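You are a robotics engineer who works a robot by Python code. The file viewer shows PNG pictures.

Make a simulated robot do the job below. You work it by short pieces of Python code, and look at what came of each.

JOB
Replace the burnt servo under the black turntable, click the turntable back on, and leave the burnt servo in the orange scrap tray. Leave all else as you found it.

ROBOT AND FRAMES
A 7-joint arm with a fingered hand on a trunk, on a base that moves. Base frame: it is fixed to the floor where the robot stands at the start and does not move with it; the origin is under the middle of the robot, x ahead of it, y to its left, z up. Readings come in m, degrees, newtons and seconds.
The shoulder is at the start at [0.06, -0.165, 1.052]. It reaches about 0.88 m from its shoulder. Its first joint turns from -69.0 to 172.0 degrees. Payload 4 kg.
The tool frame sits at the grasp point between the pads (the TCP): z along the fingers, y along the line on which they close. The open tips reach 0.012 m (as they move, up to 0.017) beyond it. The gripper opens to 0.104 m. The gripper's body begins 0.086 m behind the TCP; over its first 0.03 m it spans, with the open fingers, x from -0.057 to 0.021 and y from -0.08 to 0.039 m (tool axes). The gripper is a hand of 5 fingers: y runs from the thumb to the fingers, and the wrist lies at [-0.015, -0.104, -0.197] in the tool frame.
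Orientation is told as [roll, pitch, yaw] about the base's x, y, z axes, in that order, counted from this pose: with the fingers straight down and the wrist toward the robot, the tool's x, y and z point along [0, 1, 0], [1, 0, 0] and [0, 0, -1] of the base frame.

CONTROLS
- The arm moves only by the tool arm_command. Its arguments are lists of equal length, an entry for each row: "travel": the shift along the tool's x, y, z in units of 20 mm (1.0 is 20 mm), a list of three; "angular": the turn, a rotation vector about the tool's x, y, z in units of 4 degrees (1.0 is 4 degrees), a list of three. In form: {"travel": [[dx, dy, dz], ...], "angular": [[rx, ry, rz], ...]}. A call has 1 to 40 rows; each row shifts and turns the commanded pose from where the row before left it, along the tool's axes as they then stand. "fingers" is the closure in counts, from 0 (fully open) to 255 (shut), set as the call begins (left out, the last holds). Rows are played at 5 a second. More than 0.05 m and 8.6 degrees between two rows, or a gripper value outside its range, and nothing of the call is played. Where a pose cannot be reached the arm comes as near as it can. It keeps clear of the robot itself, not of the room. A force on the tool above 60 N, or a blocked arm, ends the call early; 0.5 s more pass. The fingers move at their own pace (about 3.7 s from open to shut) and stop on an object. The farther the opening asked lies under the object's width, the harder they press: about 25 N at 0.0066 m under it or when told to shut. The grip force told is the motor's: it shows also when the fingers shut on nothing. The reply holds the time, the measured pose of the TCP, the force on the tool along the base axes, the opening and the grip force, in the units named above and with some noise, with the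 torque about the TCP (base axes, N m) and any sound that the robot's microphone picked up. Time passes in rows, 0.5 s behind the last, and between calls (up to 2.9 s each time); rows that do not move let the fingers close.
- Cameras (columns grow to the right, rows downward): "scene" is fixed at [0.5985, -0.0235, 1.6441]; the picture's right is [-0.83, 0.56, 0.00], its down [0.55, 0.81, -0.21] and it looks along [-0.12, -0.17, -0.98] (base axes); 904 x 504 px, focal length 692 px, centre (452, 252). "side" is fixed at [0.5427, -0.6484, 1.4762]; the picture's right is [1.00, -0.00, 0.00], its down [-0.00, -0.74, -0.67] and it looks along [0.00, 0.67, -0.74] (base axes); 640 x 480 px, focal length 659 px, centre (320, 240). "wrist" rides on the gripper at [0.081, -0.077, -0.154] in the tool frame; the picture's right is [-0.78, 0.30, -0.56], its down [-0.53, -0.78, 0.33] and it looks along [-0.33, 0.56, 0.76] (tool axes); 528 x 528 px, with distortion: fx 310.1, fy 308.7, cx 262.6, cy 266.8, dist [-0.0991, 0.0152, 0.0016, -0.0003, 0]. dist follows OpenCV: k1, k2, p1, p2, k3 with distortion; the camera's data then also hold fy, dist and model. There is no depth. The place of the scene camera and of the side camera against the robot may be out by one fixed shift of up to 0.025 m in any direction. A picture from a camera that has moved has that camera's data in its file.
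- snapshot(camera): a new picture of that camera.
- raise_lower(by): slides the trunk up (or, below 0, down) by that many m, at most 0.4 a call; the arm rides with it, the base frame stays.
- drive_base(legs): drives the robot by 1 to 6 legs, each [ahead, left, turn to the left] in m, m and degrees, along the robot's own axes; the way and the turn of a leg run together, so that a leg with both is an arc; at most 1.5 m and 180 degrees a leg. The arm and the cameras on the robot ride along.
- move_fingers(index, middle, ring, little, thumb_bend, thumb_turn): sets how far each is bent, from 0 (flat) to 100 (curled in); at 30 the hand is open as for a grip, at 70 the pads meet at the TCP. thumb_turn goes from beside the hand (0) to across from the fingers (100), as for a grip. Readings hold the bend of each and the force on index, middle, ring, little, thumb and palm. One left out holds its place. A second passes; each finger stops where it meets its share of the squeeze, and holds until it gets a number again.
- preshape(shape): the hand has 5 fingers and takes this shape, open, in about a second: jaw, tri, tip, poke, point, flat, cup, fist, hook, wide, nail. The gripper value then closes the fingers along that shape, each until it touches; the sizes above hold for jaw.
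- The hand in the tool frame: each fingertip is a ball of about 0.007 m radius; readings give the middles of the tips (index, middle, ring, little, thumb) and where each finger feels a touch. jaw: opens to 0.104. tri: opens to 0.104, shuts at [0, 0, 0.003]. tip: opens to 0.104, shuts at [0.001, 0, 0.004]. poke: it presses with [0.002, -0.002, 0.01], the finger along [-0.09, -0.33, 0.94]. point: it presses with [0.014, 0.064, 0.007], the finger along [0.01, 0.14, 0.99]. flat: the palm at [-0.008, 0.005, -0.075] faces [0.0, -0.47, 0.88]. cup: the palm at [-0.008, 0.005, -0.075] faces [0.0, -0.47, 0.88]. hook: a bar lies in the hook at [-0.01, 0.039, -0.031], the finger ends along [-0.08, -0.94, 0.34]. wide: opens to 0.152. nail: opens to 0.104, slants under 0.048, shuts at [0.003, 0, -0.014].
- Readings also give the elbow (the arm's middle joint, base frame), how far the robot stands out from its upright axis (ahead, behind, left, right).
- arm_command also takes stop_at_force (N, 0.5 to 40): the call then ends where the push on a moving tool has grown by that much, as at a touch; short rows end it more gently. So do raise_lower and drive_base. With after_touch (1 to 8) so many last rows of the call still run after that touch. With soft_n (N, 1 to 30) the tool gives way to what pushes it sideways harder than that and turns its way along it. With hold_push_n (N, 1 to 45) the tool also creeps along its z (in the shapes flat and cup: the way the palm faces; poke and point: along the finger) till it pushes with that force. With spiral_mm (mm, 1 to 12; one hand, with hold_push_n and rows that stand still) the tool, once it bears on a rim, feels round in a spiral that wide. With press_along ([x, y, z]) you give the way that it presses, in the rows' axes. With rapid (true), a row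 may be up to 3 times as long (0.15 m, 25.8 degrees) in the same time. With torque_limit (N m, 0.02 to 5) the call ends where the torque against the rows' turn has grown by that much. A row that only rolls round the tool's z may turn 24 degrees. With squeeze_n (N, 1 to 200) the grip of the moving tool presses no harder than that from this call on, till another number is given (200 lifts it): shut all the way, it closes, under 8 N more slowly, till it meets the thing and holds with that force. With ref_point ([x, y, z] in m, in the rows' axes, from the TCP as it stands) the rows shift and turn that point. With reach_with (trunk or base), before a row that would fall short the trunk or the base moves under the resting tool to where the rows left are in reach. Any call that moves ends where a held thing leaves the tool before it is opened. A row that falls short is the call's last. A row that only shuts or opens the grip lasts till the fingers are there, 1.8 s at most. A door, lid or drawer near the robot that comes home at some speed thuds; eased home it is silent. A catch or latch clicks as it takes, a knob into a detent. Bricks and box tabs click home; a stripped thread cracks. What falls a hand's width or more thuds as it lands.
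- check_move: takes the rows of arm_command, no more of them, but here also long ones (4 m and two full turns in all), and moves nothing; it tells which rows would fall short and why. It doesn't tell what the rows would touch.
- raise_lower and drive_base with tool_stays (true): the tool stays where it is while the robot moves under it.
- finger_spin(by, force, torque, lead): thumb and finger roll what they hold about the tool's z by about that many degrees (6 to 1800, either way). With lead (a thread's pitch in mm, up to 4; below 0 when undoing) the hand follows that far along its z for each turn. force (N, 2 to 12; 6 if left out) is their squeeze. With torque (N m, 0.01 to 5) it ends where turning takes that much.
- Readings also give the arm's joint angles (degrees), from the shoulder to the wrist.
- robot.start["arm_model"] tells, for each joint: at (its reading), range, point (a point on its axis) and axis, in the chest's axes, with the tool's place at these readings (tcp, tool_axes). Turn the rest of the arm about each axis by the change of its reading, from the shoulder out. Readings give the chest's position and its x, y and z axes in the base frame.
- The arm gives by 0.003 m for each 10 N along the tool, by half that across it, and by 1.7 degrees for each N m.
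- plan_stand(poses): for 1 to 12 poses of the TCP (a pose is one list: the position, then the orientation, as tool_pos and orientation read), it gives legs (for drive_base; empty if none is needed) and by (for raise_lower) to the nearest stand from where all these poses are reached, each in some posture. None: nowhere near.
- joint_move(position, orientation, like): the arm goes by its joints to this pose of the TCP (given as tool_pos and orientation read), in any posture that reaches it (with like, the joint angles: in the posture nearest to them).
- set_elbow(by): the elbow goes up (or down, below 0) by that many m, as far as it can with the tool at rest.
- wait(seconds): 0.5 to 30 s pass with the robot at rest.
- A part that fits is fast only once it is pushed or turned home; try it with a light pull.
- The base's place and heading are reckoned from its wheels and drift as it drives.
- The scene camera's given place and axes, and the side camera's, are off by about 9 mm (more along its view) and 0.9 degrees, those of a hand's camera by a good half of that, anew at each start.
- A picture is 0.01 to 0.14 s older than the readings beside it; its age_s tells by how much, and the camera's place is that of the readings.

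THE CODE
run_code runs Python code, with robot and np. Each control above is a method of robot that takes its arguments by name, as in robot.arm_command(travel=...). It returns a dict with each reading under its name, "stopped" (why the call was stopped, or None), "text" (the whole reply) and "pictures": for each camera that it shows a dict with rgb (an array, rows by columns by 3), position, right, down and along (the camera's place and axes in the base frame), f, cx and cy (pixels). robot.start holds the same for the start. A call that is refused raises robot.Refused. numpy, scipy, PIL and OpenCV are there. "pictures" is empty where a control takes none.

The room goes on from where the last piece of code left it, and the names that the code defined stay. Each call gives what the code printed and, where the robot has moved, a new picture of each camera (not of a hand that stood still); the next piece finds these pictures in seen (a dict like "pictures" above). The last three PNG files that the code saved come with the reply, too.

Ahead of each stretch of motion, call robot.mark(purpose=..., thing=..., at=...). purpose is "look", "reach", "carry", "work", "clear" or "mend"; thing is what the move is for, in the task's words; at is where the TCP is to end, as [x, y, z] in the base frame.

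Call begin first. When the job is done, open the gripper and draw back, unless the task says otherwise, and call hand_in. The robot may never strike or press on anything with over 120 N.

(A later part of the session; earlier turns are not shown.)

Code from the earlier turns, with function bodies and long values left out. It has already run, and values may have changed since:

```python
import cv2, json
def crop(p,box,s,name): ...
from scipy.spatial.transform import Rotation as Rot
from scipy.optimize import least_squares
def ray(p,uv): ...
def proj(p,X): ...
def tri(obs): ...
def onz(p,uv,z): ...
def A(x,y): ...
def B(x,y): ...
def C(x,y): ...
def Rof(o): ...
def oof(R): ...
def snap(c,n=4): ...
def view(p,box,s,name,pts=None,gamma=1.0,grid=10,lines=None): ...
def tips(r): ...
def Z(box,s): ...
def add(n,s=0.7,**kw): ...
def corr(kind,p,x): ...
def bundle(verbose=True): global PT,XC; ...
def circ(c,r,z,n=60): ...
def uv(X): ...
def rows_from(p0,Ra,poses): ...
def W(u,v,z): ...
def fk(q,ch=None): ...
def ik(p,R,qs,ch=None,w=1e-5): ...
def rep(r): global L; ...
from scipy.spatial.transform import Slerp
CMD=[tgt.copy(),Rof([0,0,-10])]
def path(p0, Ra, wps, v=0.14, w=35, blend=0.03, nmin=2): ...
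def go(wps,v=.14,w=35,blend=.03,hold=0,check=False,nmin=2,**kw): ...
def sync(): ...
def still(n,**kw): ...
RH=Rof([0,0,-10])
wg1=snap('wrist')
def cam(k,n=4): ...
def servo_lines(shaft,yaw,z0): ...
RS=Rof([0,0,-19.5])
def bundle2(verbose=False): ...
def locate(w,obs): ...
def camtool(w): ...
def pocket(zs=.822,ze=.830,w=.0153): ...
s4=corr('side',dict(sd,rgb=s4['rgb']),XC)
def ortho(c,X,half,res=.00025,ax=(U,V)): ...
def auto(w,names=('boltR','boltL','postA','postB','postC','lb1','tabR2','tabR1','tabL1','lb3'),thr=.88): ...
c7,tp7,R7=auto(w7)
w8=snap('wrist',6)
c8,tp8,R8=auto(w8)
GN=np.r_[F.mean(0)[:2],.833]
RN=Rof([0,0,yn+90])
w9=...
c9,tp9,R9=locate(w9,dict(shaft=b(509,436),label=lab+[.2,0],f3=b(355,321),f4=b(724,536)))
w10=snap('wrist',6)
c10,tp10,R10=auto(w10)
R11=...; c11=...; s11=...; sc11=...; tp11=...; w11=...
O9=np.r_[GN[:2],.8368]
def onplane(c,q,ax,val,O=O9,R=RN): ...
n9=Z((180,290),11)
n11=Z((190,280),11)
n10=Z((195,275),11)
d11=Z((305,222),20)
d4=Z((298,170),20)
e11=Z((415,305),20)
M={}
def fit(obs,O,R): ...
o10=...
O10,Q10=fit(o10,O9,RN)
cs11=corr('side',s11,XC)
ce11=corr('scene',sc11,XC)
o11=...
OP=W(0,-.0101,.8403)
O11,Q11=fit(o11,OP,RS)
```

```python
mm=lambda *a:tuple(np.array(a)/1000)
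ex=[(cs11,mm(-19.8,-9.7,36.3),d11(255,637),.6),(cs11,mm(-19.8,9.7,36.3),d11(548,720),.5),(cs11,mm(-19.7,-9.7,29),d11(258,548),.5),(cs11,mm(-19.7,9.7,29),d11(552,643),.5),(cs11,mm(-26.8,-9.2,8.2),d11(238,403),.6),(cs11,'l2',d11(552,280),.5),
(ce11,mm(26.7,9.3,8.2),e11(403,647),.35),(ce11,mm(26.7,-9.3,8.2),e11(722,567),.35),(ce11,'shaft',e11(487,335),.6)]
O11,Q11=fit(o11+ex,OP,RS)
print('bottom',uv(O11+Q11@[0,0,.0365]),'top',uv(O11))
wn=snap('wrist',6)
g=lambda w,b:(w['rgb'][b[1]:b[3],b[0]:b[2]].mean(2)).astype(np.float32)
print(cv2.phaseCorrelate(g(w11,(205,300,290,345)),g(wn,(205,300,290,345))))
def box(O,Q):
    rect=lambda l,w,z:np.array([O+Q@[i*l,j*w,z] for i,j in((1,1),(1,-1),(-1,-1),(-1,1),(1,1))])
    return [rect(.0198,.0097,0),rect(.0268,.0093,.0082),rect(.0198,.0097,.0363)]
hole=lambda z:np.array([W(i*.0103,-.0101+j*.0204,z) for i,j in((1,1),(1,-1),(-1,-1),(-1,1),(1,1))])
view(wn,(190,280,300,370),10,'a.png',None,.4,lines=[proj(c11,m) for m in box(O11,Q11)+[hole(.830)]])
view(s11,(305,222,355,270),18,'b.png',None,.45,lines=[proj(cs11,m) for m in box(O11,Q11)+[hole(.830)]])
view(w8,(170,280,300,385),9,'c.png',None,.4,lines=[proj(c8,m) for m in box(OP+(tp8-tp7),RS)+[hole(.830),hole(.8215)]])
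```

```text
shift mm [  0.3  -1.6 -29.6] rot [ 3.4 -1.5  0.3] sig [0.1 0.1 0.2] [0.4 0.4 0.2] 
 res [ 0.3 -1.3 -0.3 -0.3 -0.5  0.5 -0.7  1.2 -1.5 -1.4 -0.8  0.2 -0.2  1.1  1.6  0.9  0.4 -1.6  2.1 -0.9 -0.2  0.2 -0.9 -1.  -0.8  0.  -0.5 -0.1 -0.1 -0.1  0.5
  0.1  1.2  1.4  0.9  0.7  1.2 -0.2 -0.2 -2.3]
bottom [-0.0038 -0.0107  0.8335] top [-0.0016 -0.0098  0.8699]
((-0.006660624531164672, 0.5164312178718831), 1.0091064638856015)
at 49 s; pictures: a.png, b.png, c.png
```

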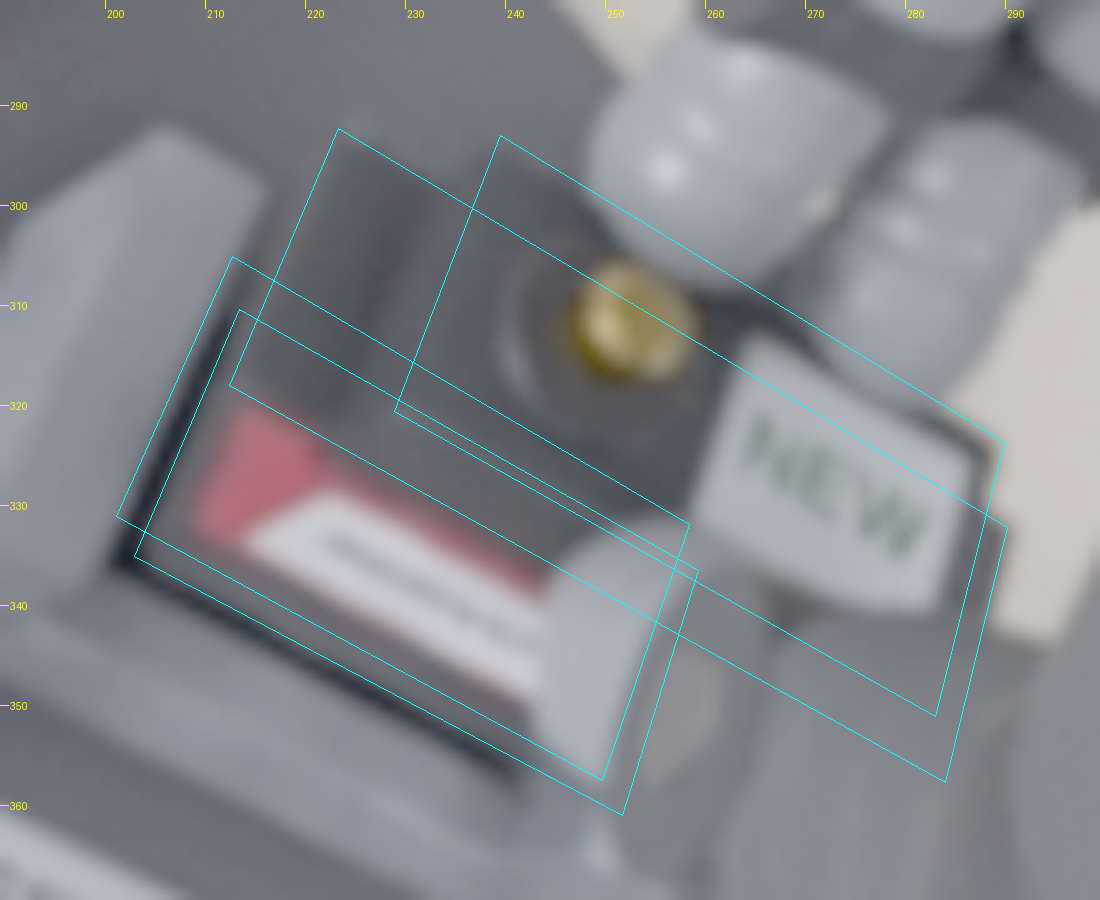

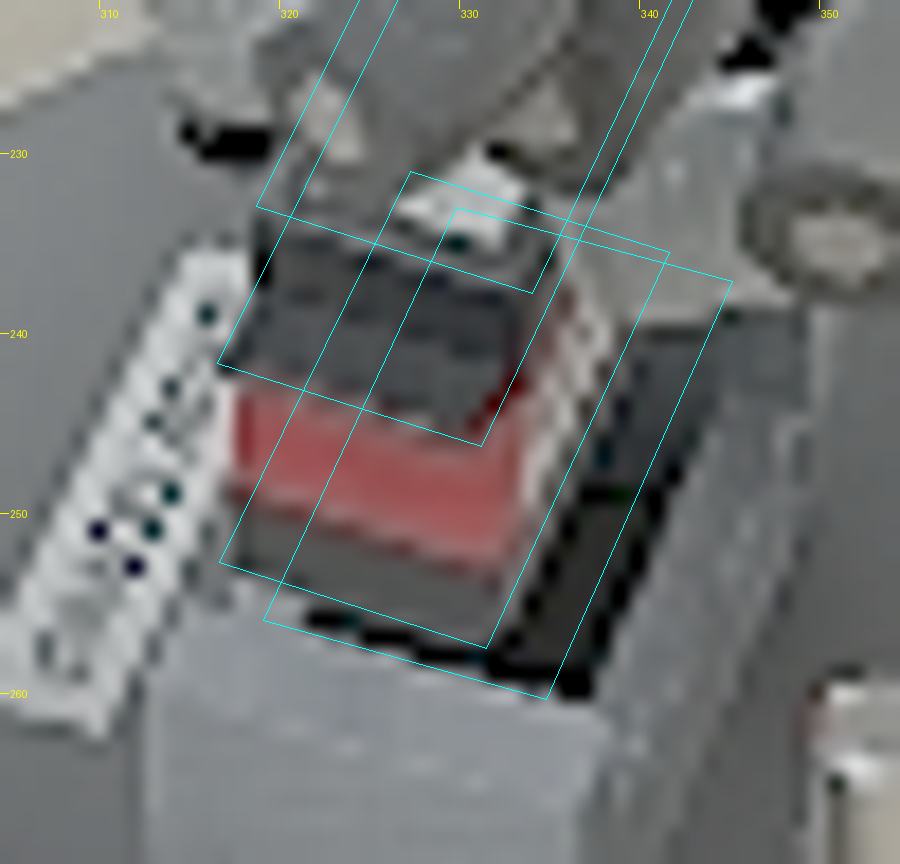

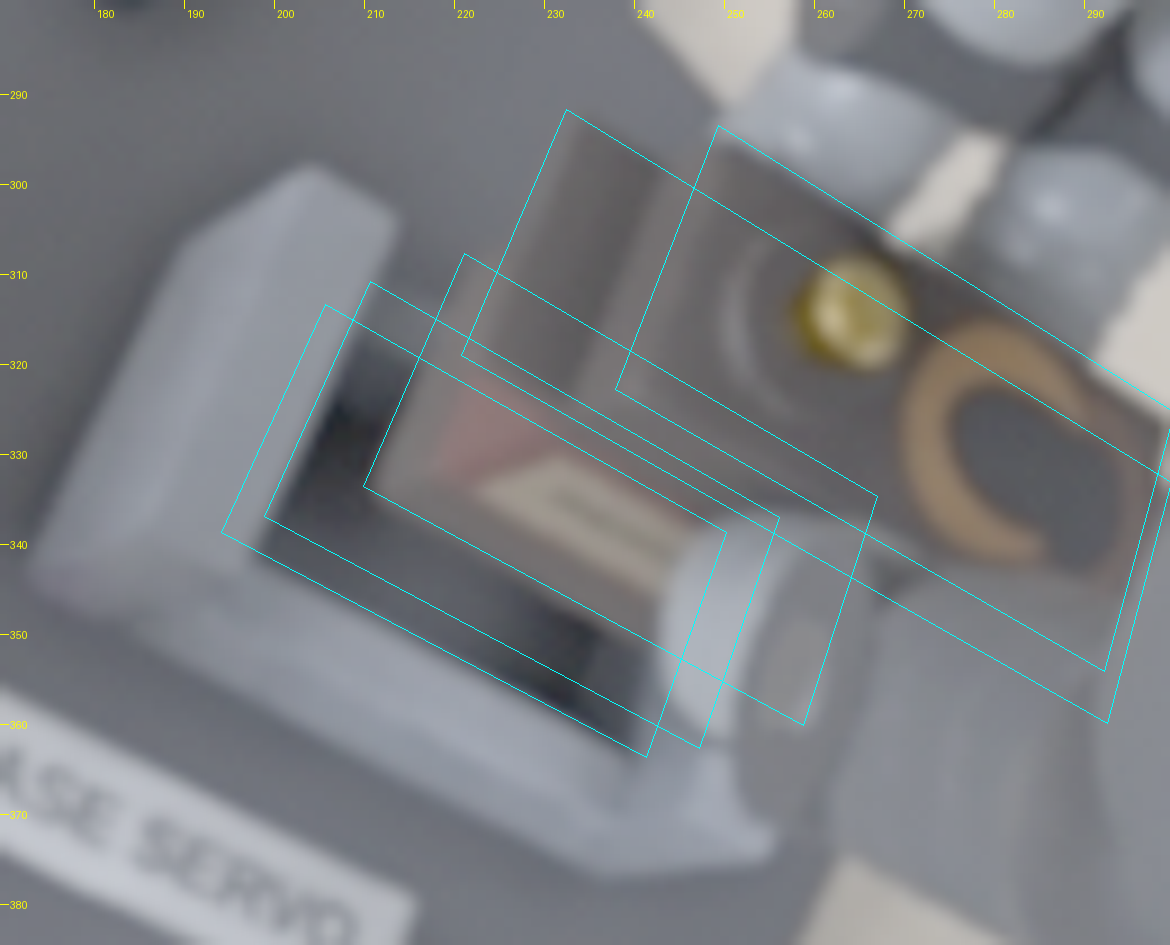

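```python
def tcp_for(Ot,Qt,O,Q,tp,R):
    D=Qt@Q.T; return Ot+D@(tp-O),D@R
CMD[0],CMD[1]=tp11.copy(),R11.copy()
pa,Ra=tcp_for(OP+[0,0,.0295],RS,O11,Q11,tp11,R11)
print(uv(pa),oof(Ra))
sl=Slerp([0,1],Rot.from_matrix([R11,Ra]))
ps=[(tp11+(pa-tp11)*s,sl(s).as_matrix()) for s in(.55,1)]
for dz in (.001,.003,.005,.0075,.010,.012,.014,.017): ps.append((pa-[0,0,dz],Ra))
tr,an=rows_from(CMD[0],CMD[1],ps)
robot.mark(purpose='carry',thing='new servo',at=(pa-[0,0,.0295]).tolist())
rep(robot.arm_command(travel=tr,angular=an,stop_at_force=3))
CMD[0],CMD[1]=ps[-1]
w12=snap('wrist',8);c12,tp12,R12=auto(w12);print(uv(tp12),oof(R12));s12=cam('side',8);sc12=cam('scene',8)
D=R12@R11.T;O12=tp12+D@(O11-tp11);Q12=D@Q11
view(w12,(190,280,300,370),11,'a.png',proj(c12,[O12+Q12@M[k] for k in M]),.4)
view(s12,(305,222,355,275),18,'b.png',None,.45,lines=[proj(s12,m) for m in box(O12,Q12)[:2]])
```

```text
[-0.0015 -0.012   0.8728] [  1.5581  -3.6568 -19.339 ]
t: 50.9 | tool_pos: [0.5558, -0.1063, 0.8547] | orientation: [1.5, -3.0, -19.6] | ft_force: [0.2, -0.1, -1.0] | torque: [-0.01, 0.0, 0.0] | gripper_width: 0.0149 | finger_force: 24.9 | shape: tri | bend: [65.0, 65.0, 100.0, 100.0, 64.0, 100.0] | finger forces: [10.5, 12.1, 0.0, 0.0, 23.0, 0.0] | fingertips: [[0.0079, 0.0147, 0.0031], [-0.0078, 0.0139, 0.0027], [-0.0248, -0.0037, -0.0658], [-0.0372, -0.0049, -0.0709], [0.0, -0.0137, 0.0013]] | touch: [[0.0076, 0.0101, 0.0046], [-0.0083, 0.0096, 0.0024], -, -, [-0.0003, -0.0103, 0.0028]] | q [89.0, 43.3, -90.4, 115.4, 48.6, -89.4, 92.6] | chest [0.0028, -0.0042, 1.0565] | stopped None
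   >> ['touch: [[0.0076, 0.0101, 0.0046], [-0.0083, 0.0096, 0.0024], -, -, [-0.0003, -0.0103, 0.0028]]', "joints allow a turn about the tool's z of: [90.0, -240.0]"]
{'boltR': 0.98, 'boltL': 1.0, 'postA': 0.97, 'postB': 0.88, 'postC': 0.59, 'lb1': 0.85, 'tabR2': 0.99, 'tabR1': 1.0, 'tabL1': 1.0, 'lb3': 1.0}
locate shift [ 0.1  0.7 -0.1] res [ 0.   0.1  0.3 -0.  -0.   0.1 -0.3 -0.3  0.  -0.   0.1  0.1  0.   0.1] tcp [ 0.5563 -0.1069  0.8554]
[-0.0015 -0.0112  0.8554] [  1.4649  -3.0106 -19.4703]
at 51 s; pictures: scene, wrist, side, a.png, b.png
```

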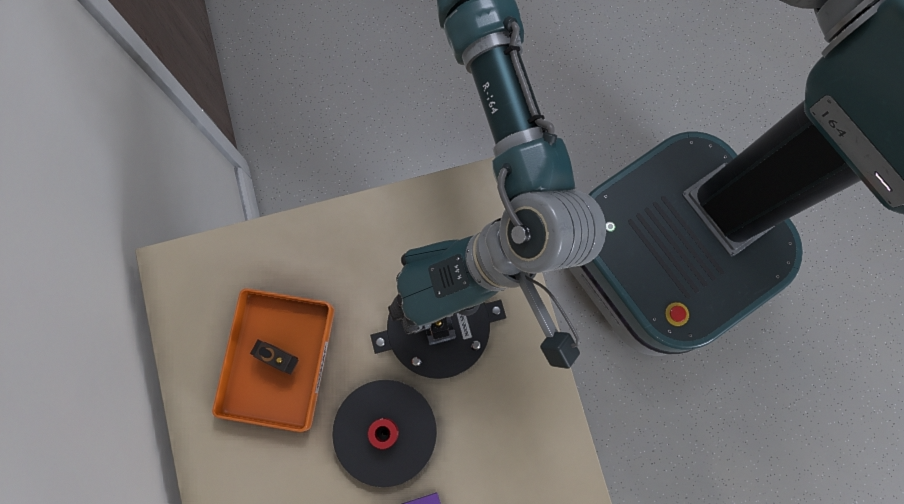

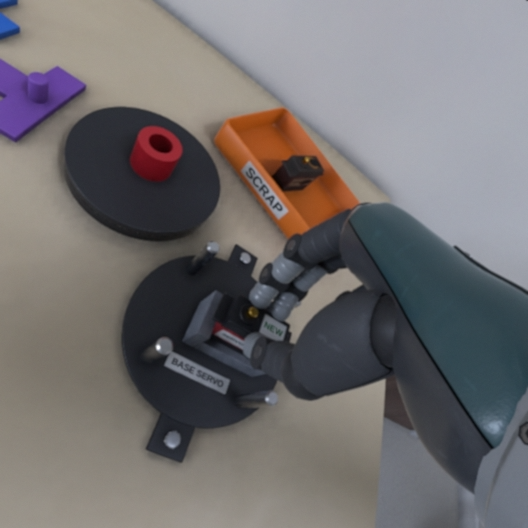

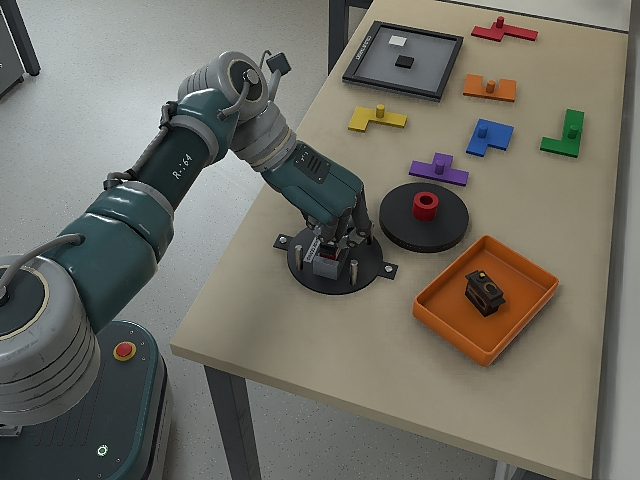

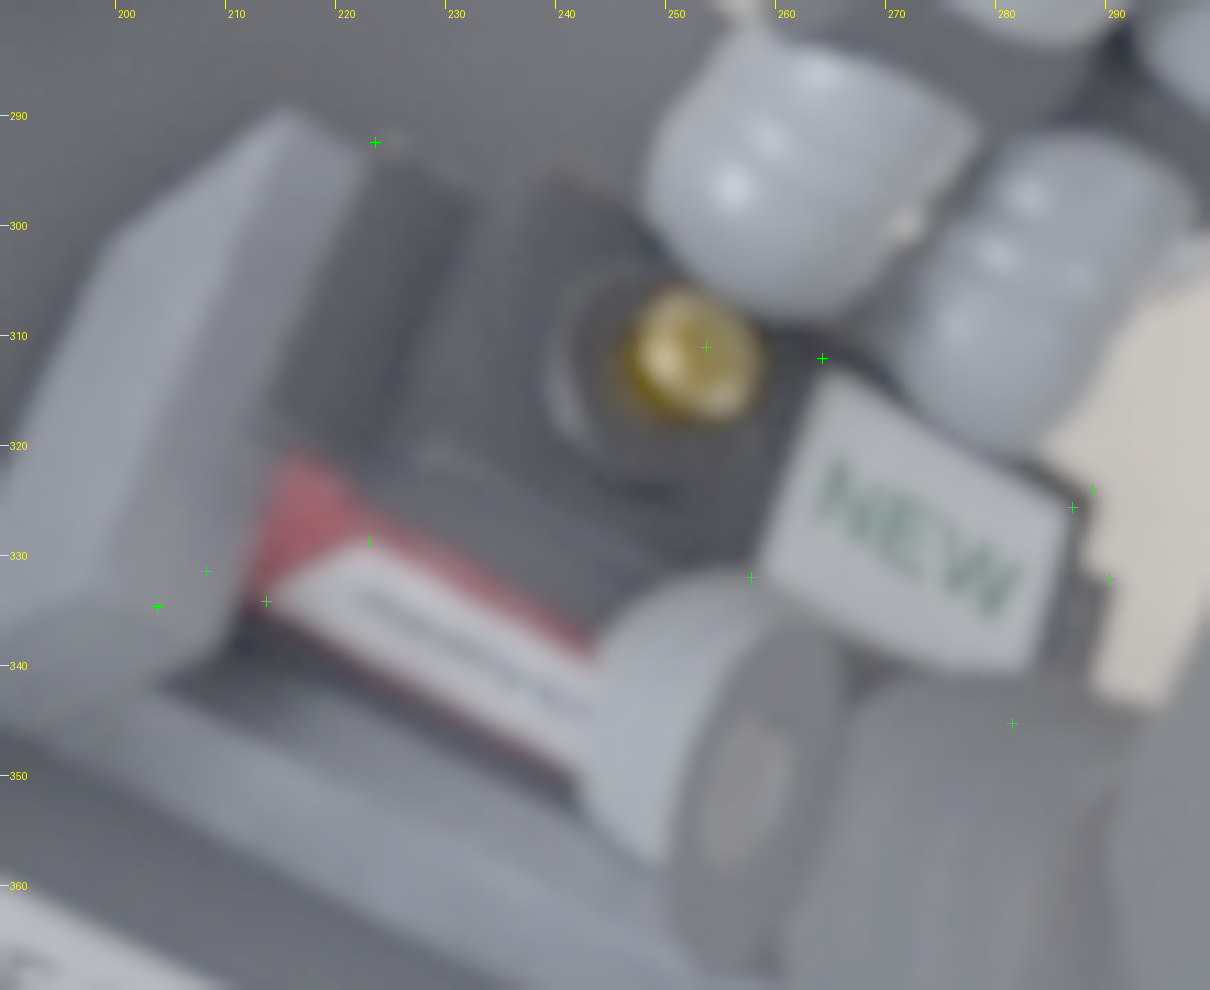

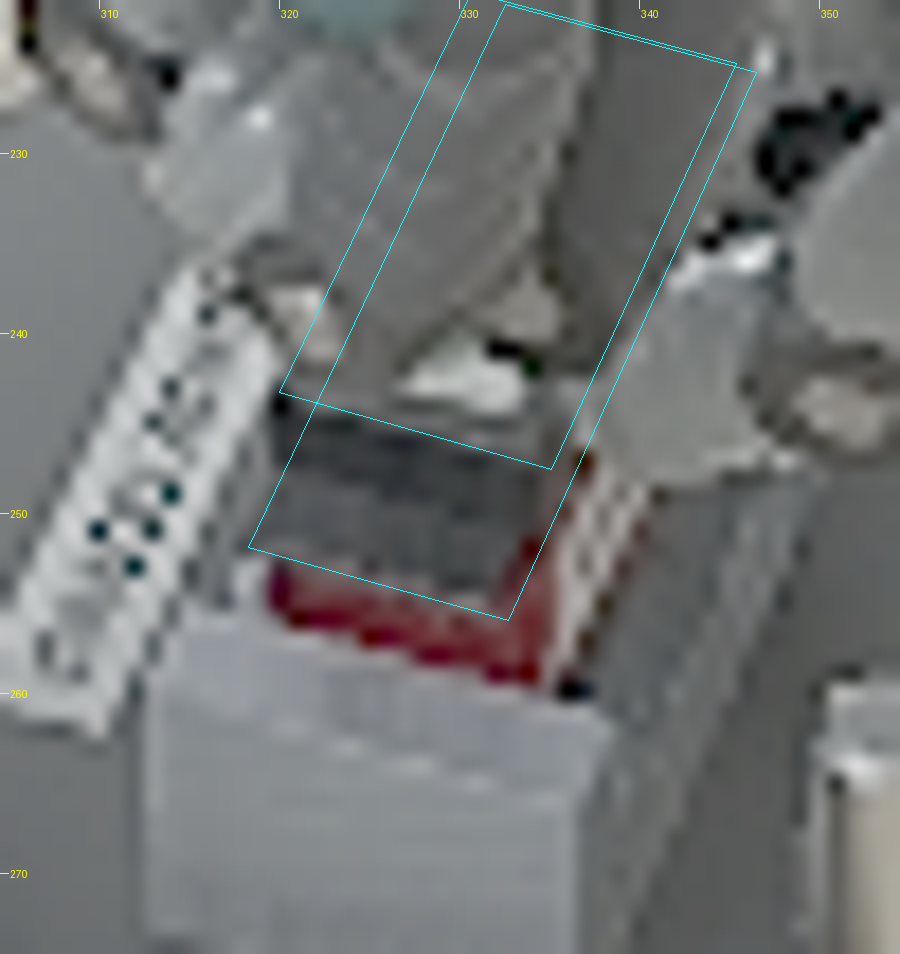

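```python
pe=CMD[0]-[0,0,.0165]
robot.mark(purpose='work',thing='new servo',at=(CMD[0]-[0,0,.0125]).tolist())
go([(pe,Ra)],v=.012,stop_at_force=7,hold=2)
w13=snap('wrist',8);c13,tp13,R13=auto(w13);print(uv(tp13),oof(R13));s13=cam('side',8);sc13=cam('scene',8)
view(w13,(190,280,300,370),11,'a.png',proj(c13,[OP+RS@M[k] for k in M]+[PT['oshaft']]),.4)
view(s13,(305,222,355,285),15,'b.png',None,.45,lines=[proj(s13,m) for m in box(OP,RS)[:2]])
view(s4,(305,222,355,285),15,'c.png',None,.45,lines=[proj(s13,m) for m in box(OP,RS)[:2]])
```

```text
t: 53.2 | tool_pos: [0.5552, -0.106, 0.8441] | orientation: [1.6, -3.3, -19.6] | ft_force: [-0.2, 0.0, 2.3] | torque: [0.06, 0.06, 0.01] | gripper_width: 0.015 | finger_force: 24.9 | shape: tri | bend: [65.0, 65.0, 100.0, 100.0, 64.0, 100.0] | finger forces: [10.9, 12.5, 0.0, 0.1, 24.0, 0.1] | fingertips: [[0.0079, 0.0147, 0.0031], [-0.0078, 0.0139, 0.0027], [-0.0248, -0.0037, -0.0658], [-0.0372, -0.0049, -0.0709], [0.0, -0.0137, 0.0013]] | touch: [[0.0079, 0.0097, 0.0033], [-0.0083, 0.01, 0.0032], -, -, [0.0005, -0.0104, 0.0035]] | q [87.5, 43.3, -90.9, 115.3, 46.7, -88.8, 93.1] | chest [0.0023, -0.0041, 1.0565] | stopped stopped in row 9: the force on the tool changed by as much as was asked; the commanded pose now lies on the row's line, as far along as the tool got
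   >> ['touch: [[0.0079, 0.0097, 0.0033], [-0.0083, 0.01, 0.0032], -, -, [0.0005, -0.0104, 0.0035]]', "joints allow a turn about the tool's z of: [90.0, -240.0]", "stopped in row 9: the force on the tool changed by as much as was asked; the commanded pose now lies on the row's line, as far along as the tool got"]
   rows 11 err mm [-0.8  1.7  4.8]
{'boltR': 0.95, 'boltL': 0.99, 'postA': 0.97, 'postB': 0.85, 'postC': 0.85, 'lb1': 0.79, 'tabR2': 1.0, 'tabR1': 1.0, 'tabL1': 1.0, 'lb3': 1.0}
locate shift [ 0.6  0.7 -1.1] res [ 0.2  0.2 -0.  -0.1 -0.  -0.  -0.1 -0.3 -0.   0.1 -0.2  0.1  0.   0.1] tcp [ 0.5563 -0.1076  0.8435]
[-0.0012 -0.0118  0.8435] [  1.5171  -3.42   -19.506 ]
at 53 s; pictures: scene, wrist, side, a.png, b.png, c.png
```

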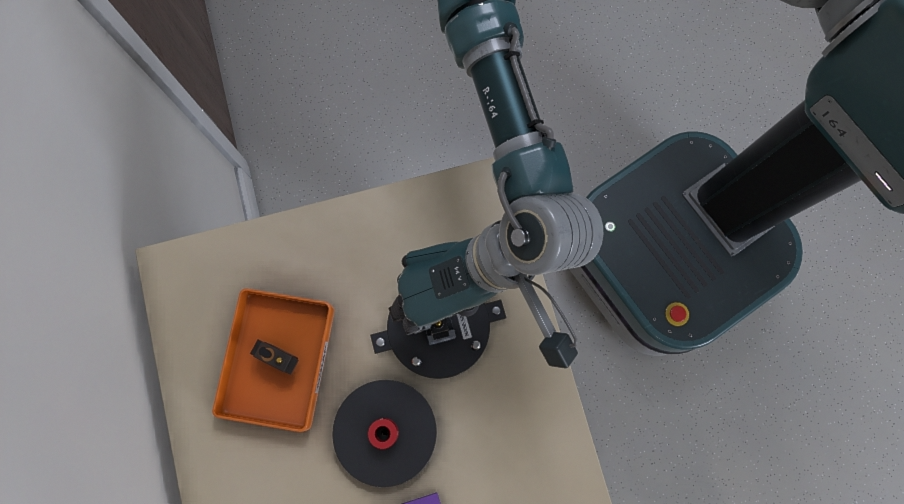

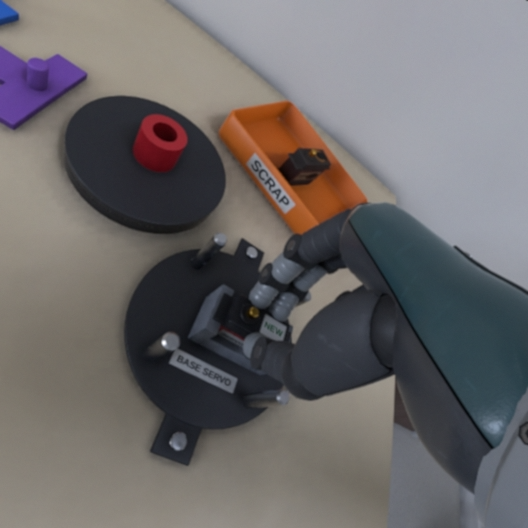

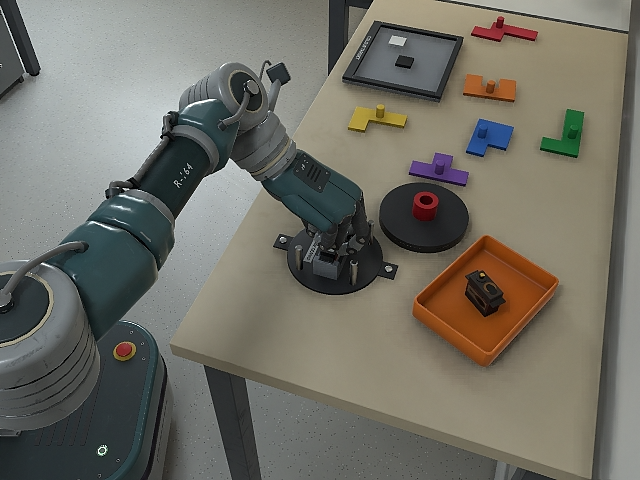

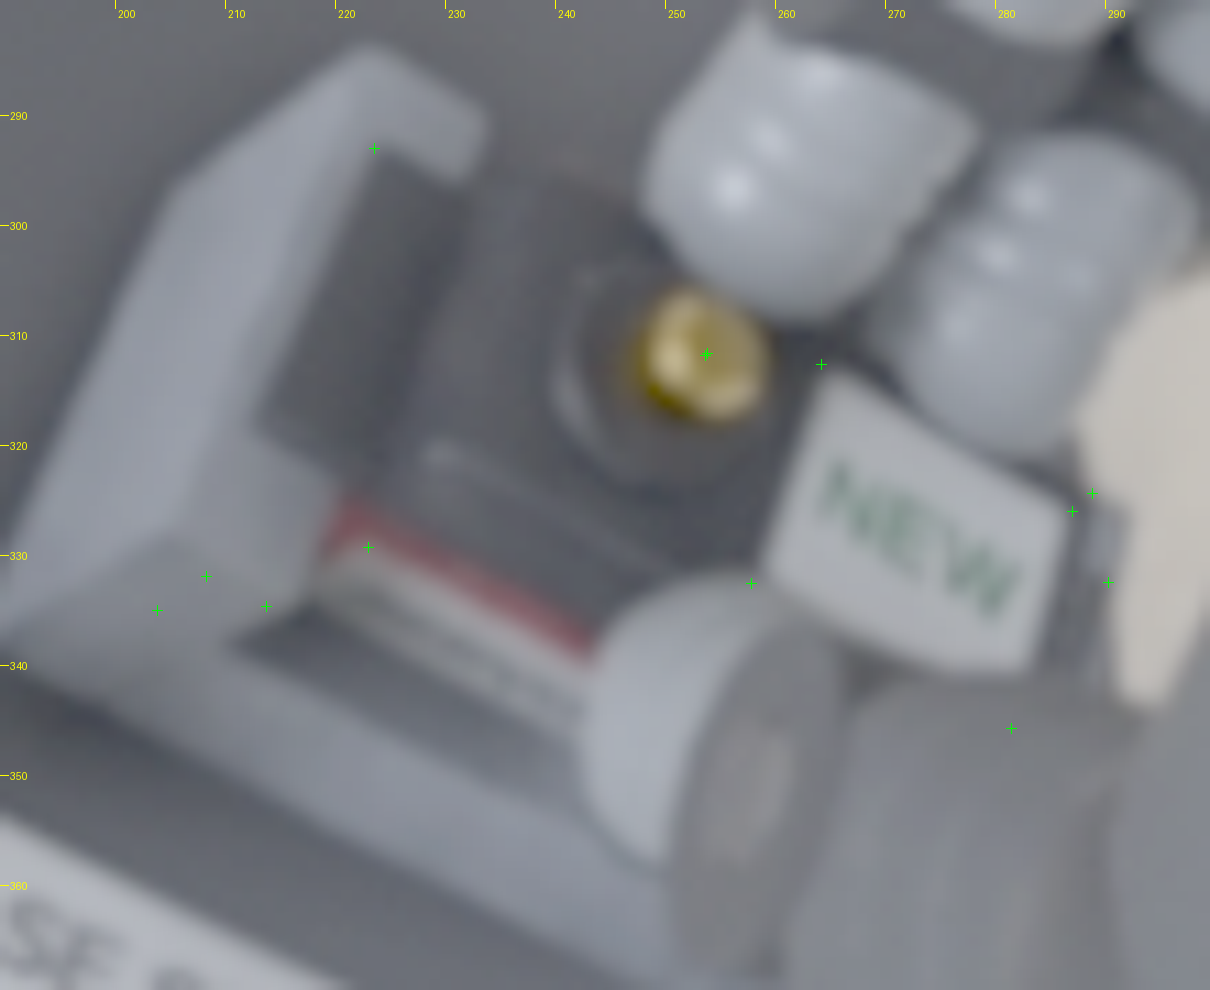

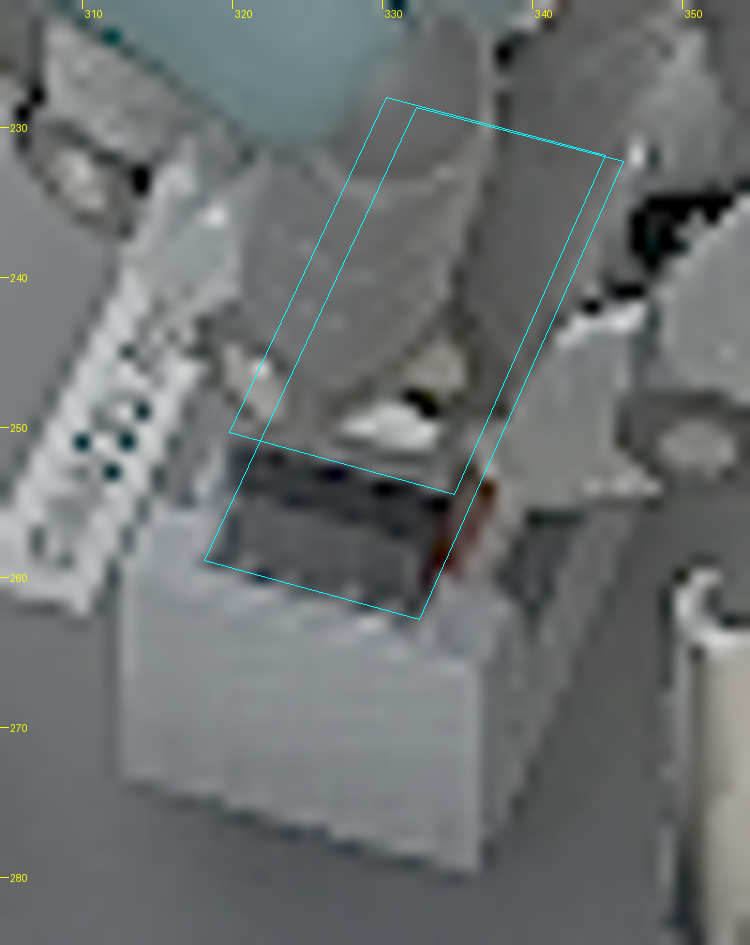

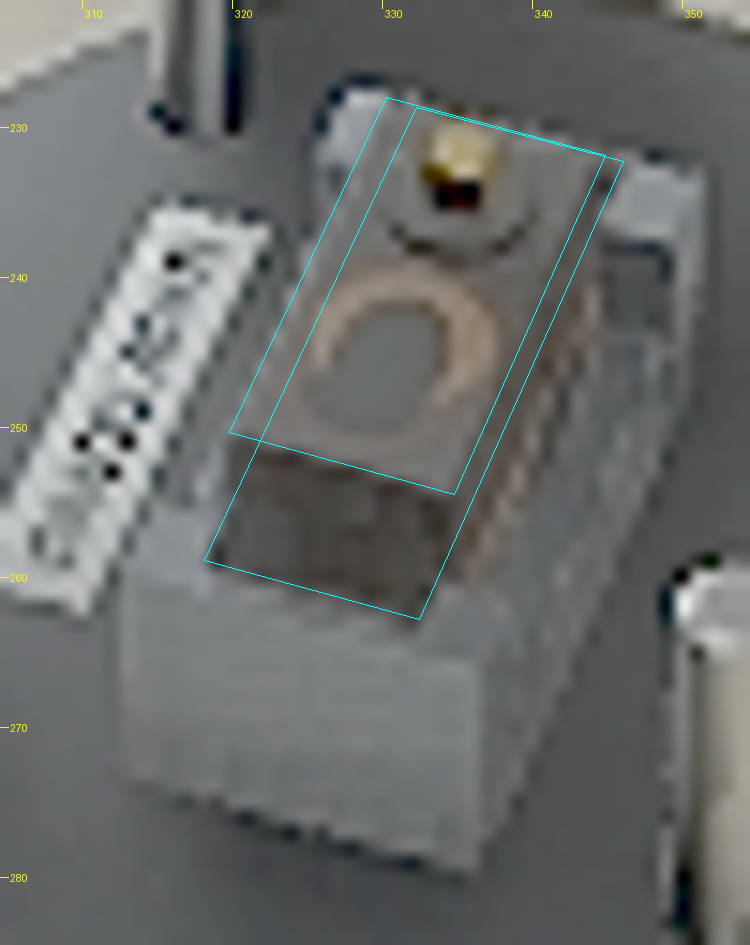

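```python
CMD[0],CMD[1]=tp13-[0,0,.0005],Ra.copy()
G2=np.array([.6826,-.0302,.827])
robot.mark(purpose='clear',thing='new servo',at=[*tp13[:2],.88])
still(3,fingers=125)
robot.mark(purpose='reach',thing='black turntable (red hub)',at=G2.tolist())
go([(np.r_[tp13[:2],.885],None),(np.r_[G2[:2],.885],RH),(np.r_[G2[:2],.856],RH)],v=.12,blend=.02,hold=2)
w14=snap('wrist',8);c14,tp14,R14=auto(w14);print(tp14,oof(R14));s14=cam('side',8)
model=[circ(G2,.016,.8365),circ(G2,.0085,.8365),circ(G2,.016,.8125),circ(G2,.0595,.8125)]
view(w14,(120,230,340,460),5,'a.png',None,.5,lines=[proj(c14,m) for m in model])
view(s14,(305,222,355,285),15,'b.png',proj(s14,PT['oshaft']),.45,lines=[proj(s14,m) for m in box(OP,RS)[:2]])
```

```text
t: 55.4 | tool_pos: [0.5559, -0.108, 0.843] | orientation: [1.6, -3.3, -19.6] | ft_force: [0.5, -0.7, 0.0] | mean force: [0.05, 0.03, 0.73] | torque: [0.02, -0.01, -0.02] | gripper_width: 0.0527 | finger_force: 0.1 | shape: tri | bend: [50.0, 50.0, 95.0, 96.0, 50.0, 100.0] | finger forces: [0.0, 0.0, 0.1, 0.1, 0.0, 0.1] | fingertips: [[0.0091, 0.0317, 0.0042], [-0.0093, 0.0339, 0.0042], [-0.0249, -0.0068, -0.0548], [-0.0353, -0.0077, -0.0622], [-0.0004, -0.0339, 0.0022]] | q [87.4, 43.2, -90.9, 115.4, 46.7, -88.7, 93.2] | chest [0.0027, -0.0042, 1.0565] | stopped None
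   >> ['mean force: [0.05, 0.03, 0.73]', "joints allow a turn about the tool's z of: [90.0, -240.0]"]
t: 58.1 | tool_pos: [0.6838, -0.0285, 0.8554] | orientation: [0.2, 0.4, -10.1] | ft_force: [0.2, -0.7, -1.0] | mean force: [-0.16, -0.02, 0.37] | torque: [0.0, 0.0, 0.03] | gripper_width: 0.0528 | finger_force: 0.0 | shape: tri | bend: [50.0, 50.0, 95.0, 96.0, 50.0, 100.0] | finger forces: [0.0, 0.0, 0.0, 0.0, 0.0, 0.1] | fingertips: [[0.0091, 0.0317, 0.0042], [-0.0093, 0.0339, 0.0042], [-0.0249, -0.0068, -0.0548], [-0.0374, -0.0079, -0.0623], [-0.0004, -0.0339, 0.0022]] | q [89.1, 23.0, -89.0, 79.2, 54.7, -76.4, 70.4] | chest [0.0037, -0.0011, 1.0575] | stopped None
   >> ['mean force: [-0.16, -0.02, 0.37]', "joints allow a turn about the tool's z of: [80.0, -110.0]"]
   rows 13 err mm [ 1.2  1.7 -0.6]
{'boltR': 0.0, 'boltL': 0.95, 'postA': 0.0, 'postB': 0.8, 'postC': 0.89, 'lb1': 0.0, 'tabR2': 0.0, 'tabR1': 0.0, 'tabL1': 0.76, 'lb3': 0.0}
locate shift [0.  4.7 1.8] res [ 0.3 -1.3 -0.4  1.1] tcp [ 0.6823 -0.0256  0.8584]
[ 0.6823 -0.0256  0.8584] [  0.1421   0.3014 -10.0488]
at 58 s; pictures: scene, wrist, side, a.png, b.png
```

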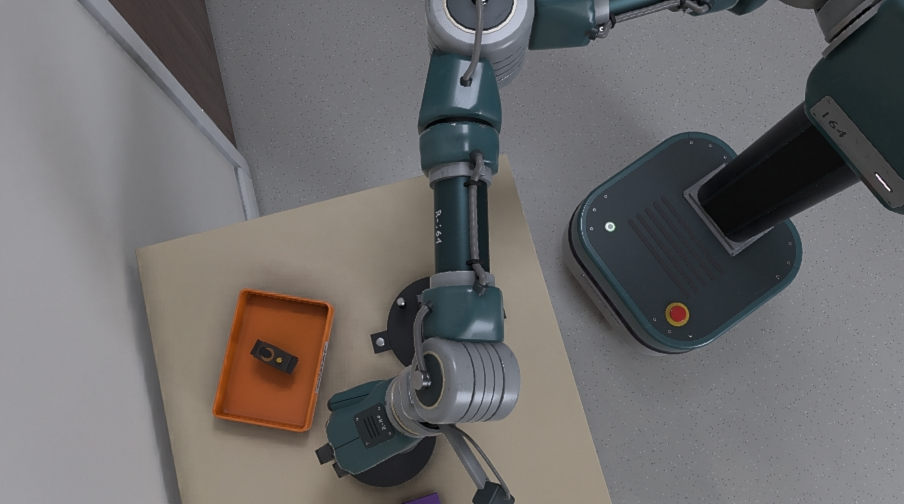

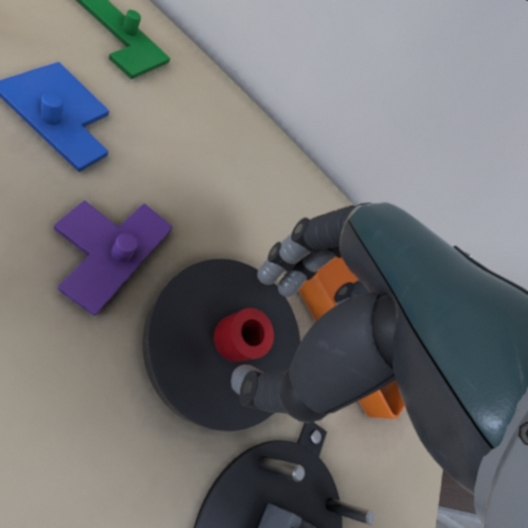

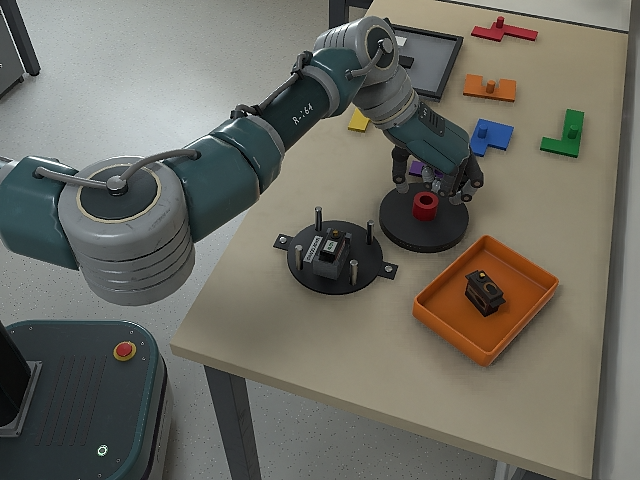

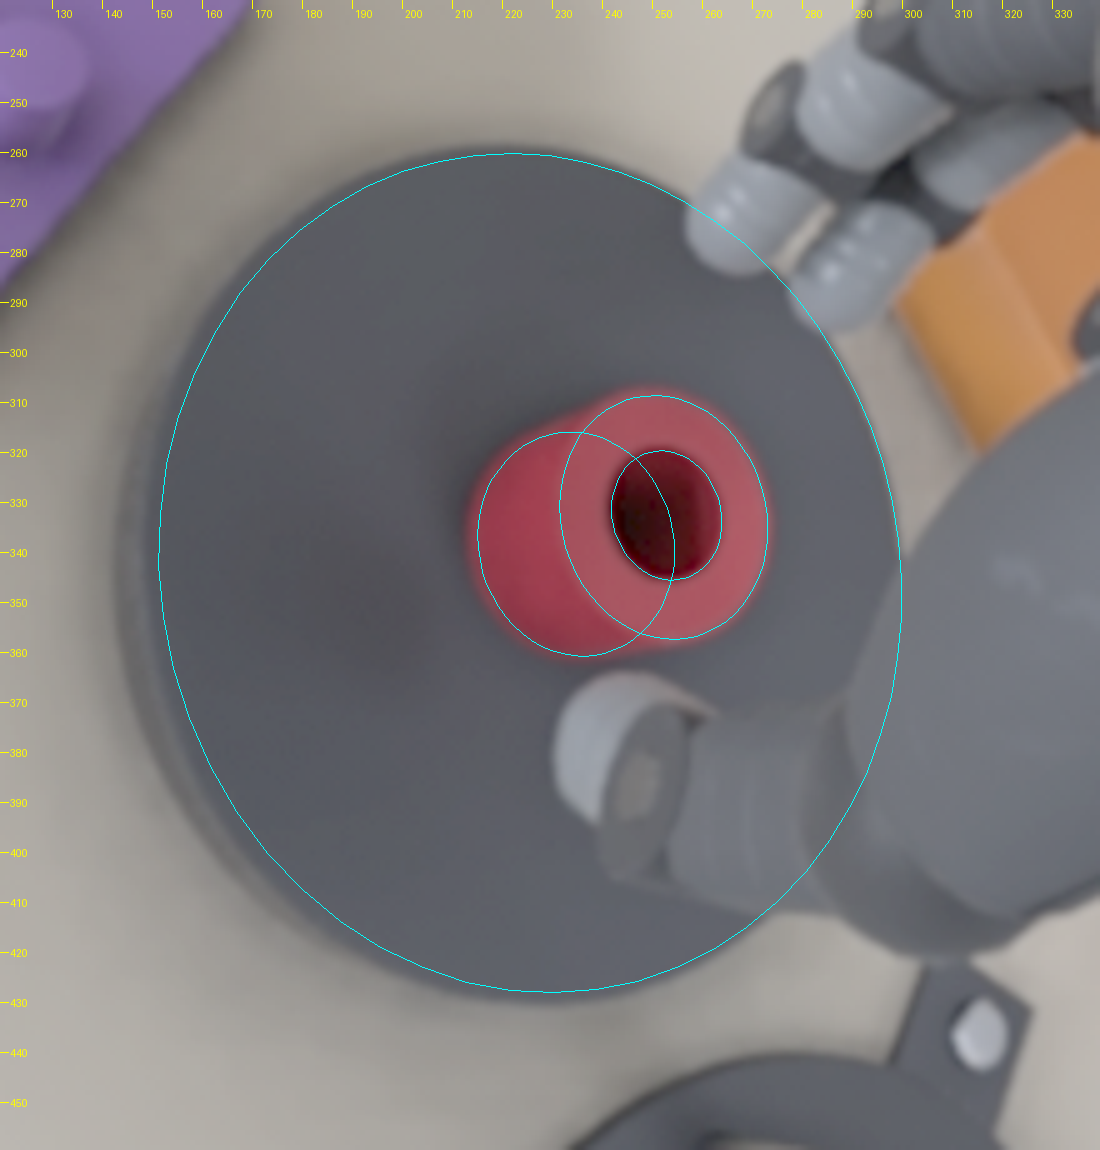

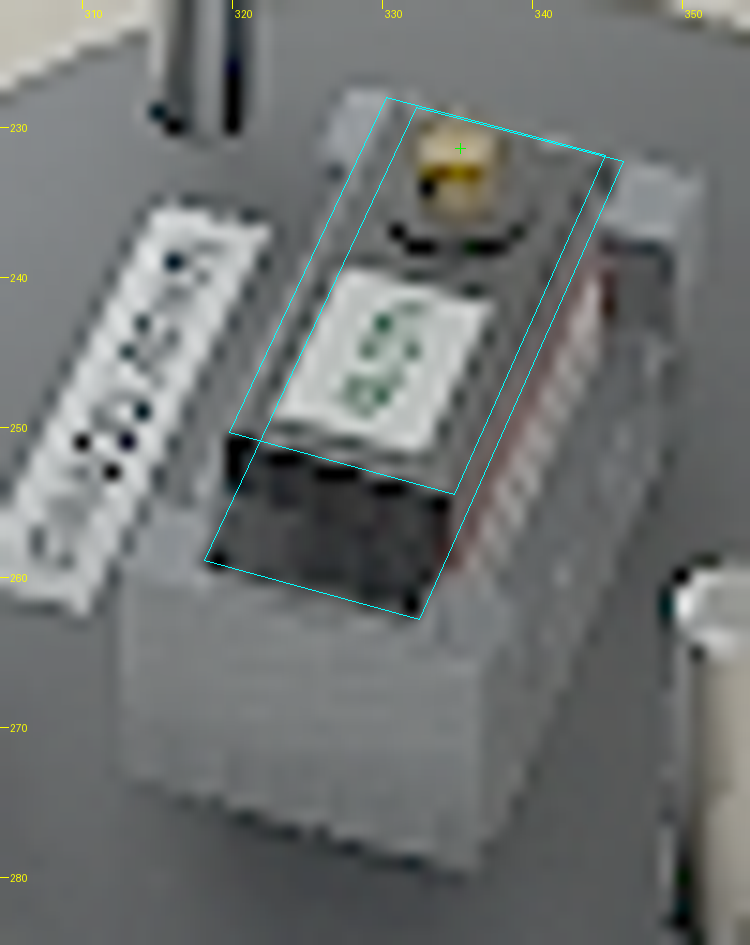

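```python
c=corr('wrist',w14,XC);tp,R=camtool(w14)
hp=onz(c,Z((120,230),5)(665,514),.8365+(tp[2]-.856));off=hp-tp;print(off, tri([(s14,(425.3,200.0)),(sc13,(381.8,433.0))]))
CMD[0]=np.array([G2[0]-off[0],G2[1]-off[1],.856]);CMD[1]=Rof([.1,.3,-10.05]);print(CMD[0])
assert np.linalg.norm(off[:2])<.005
robot.mark(purpose='reach',thing='black turntable (red hub)',at=G2.tolist())
go([(G2+[0,0,.015],RH),(G2,RH)],v=.05)
still(6,fingers=255)
w15=snap('wrist',8)
view(w15,(130,230,340,450),4,'a.png',None,.5);view(wg1,(130,230,340,450),4,'b.png',None,.5)
```

```text
[-0.0006 -0.0028 -0.0195] (array([ 0.6822, -0.0307,  0.8374]), [array([0.3, 0. ]), array([ 0.3, -0.2])])
[ 0.6832 -0.0274  0.856 ]
t: 59.5 | tool_pos: [0.6831, -0.0337, 0.8261] | orientation: [0.0, -0.1, -10.2] | ft_force: [0.2, -0.5, -0.9] | torque: [-0.01, -0.01, 0.0] | gripper_width: 0.0528 | finger_force: 0.0 | shape: tri | bend: [50.0, 50.0, 95.0, 96.0, 50.0, 100.0] | finger forces: [0.0, 0.0, 0.0, 0.1, 0.0, 0.1] | fingertips: [[0.0091, 0.0317, 0.0042], [-0.0093, 0.0339, 0.0042], [-0.0249, -0.0068, -0.0548], [-0.0374, -0.0079, -0.0623], [-0.0004, -0.0339, 0.0022]] | q [86.4, 23.6, -89.9, 79.8, 51.8, -74.5, 72.0] | chest [0.0037, -0.0012, 1.0575] | stopped None
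   >> ["joints allow a turn about the tool's z of: [80.0, -110.0]"]
   rows 5 err mm [ 0.5 -3.5 -0.9]
t: 62.6 | tool_pos: [0.6831, -0.0335, 0.8261] | orientation: [0.0, -0.1, -10.2] | ft_force: [0.0, -0.2, 0.4] | mean force: [-0.04, 0.15, 0.11] | torque: [-0.03, -0.06, 0.03] | gripper_width: 0.0224 | finger_force: 24.0 | shape: tri | bend: [61.0, 63.0, 100.0, 100.0, 59.0, 100.0] | finger forces: [11.1, 9.1, 0.0, 0.1, 19.8, 0.0] | fingertips: [[0.0085, 0.019, 0.0044], [-0.0101, 0.015, 0.0031], [-0.0243, -0.0054, -0.0652], [-0.037, -0.0059, -0.0706], [-0.0002, -0.0204, 0.0034]] | touch: [[0.0075, 0.0152, 0.0036], [-0.0072, 0.0118, 0.0026], -, -, [-0.0005, -0.0159, 0.0037]] | q [86.4, 23.6, -89.9, 79.9, 51.7, -74.5, 72.0] | chest [0.0037, -0.0011, 1.0575] | stopped None
   >> ['mean force: [-0.04, 0.15, 0.11]', 'touch: [[0.0075, 0.0152, 0.0036], [-0.0072, 0.0118, 0.0026], -, -, [-0.0005, -0.0159, 0.0037]]', "joints allow a turn about the tool's z of: [80.0, -110.0]"]
at 63 s; pictures: scene, wrist, side, a.png, b.png
```

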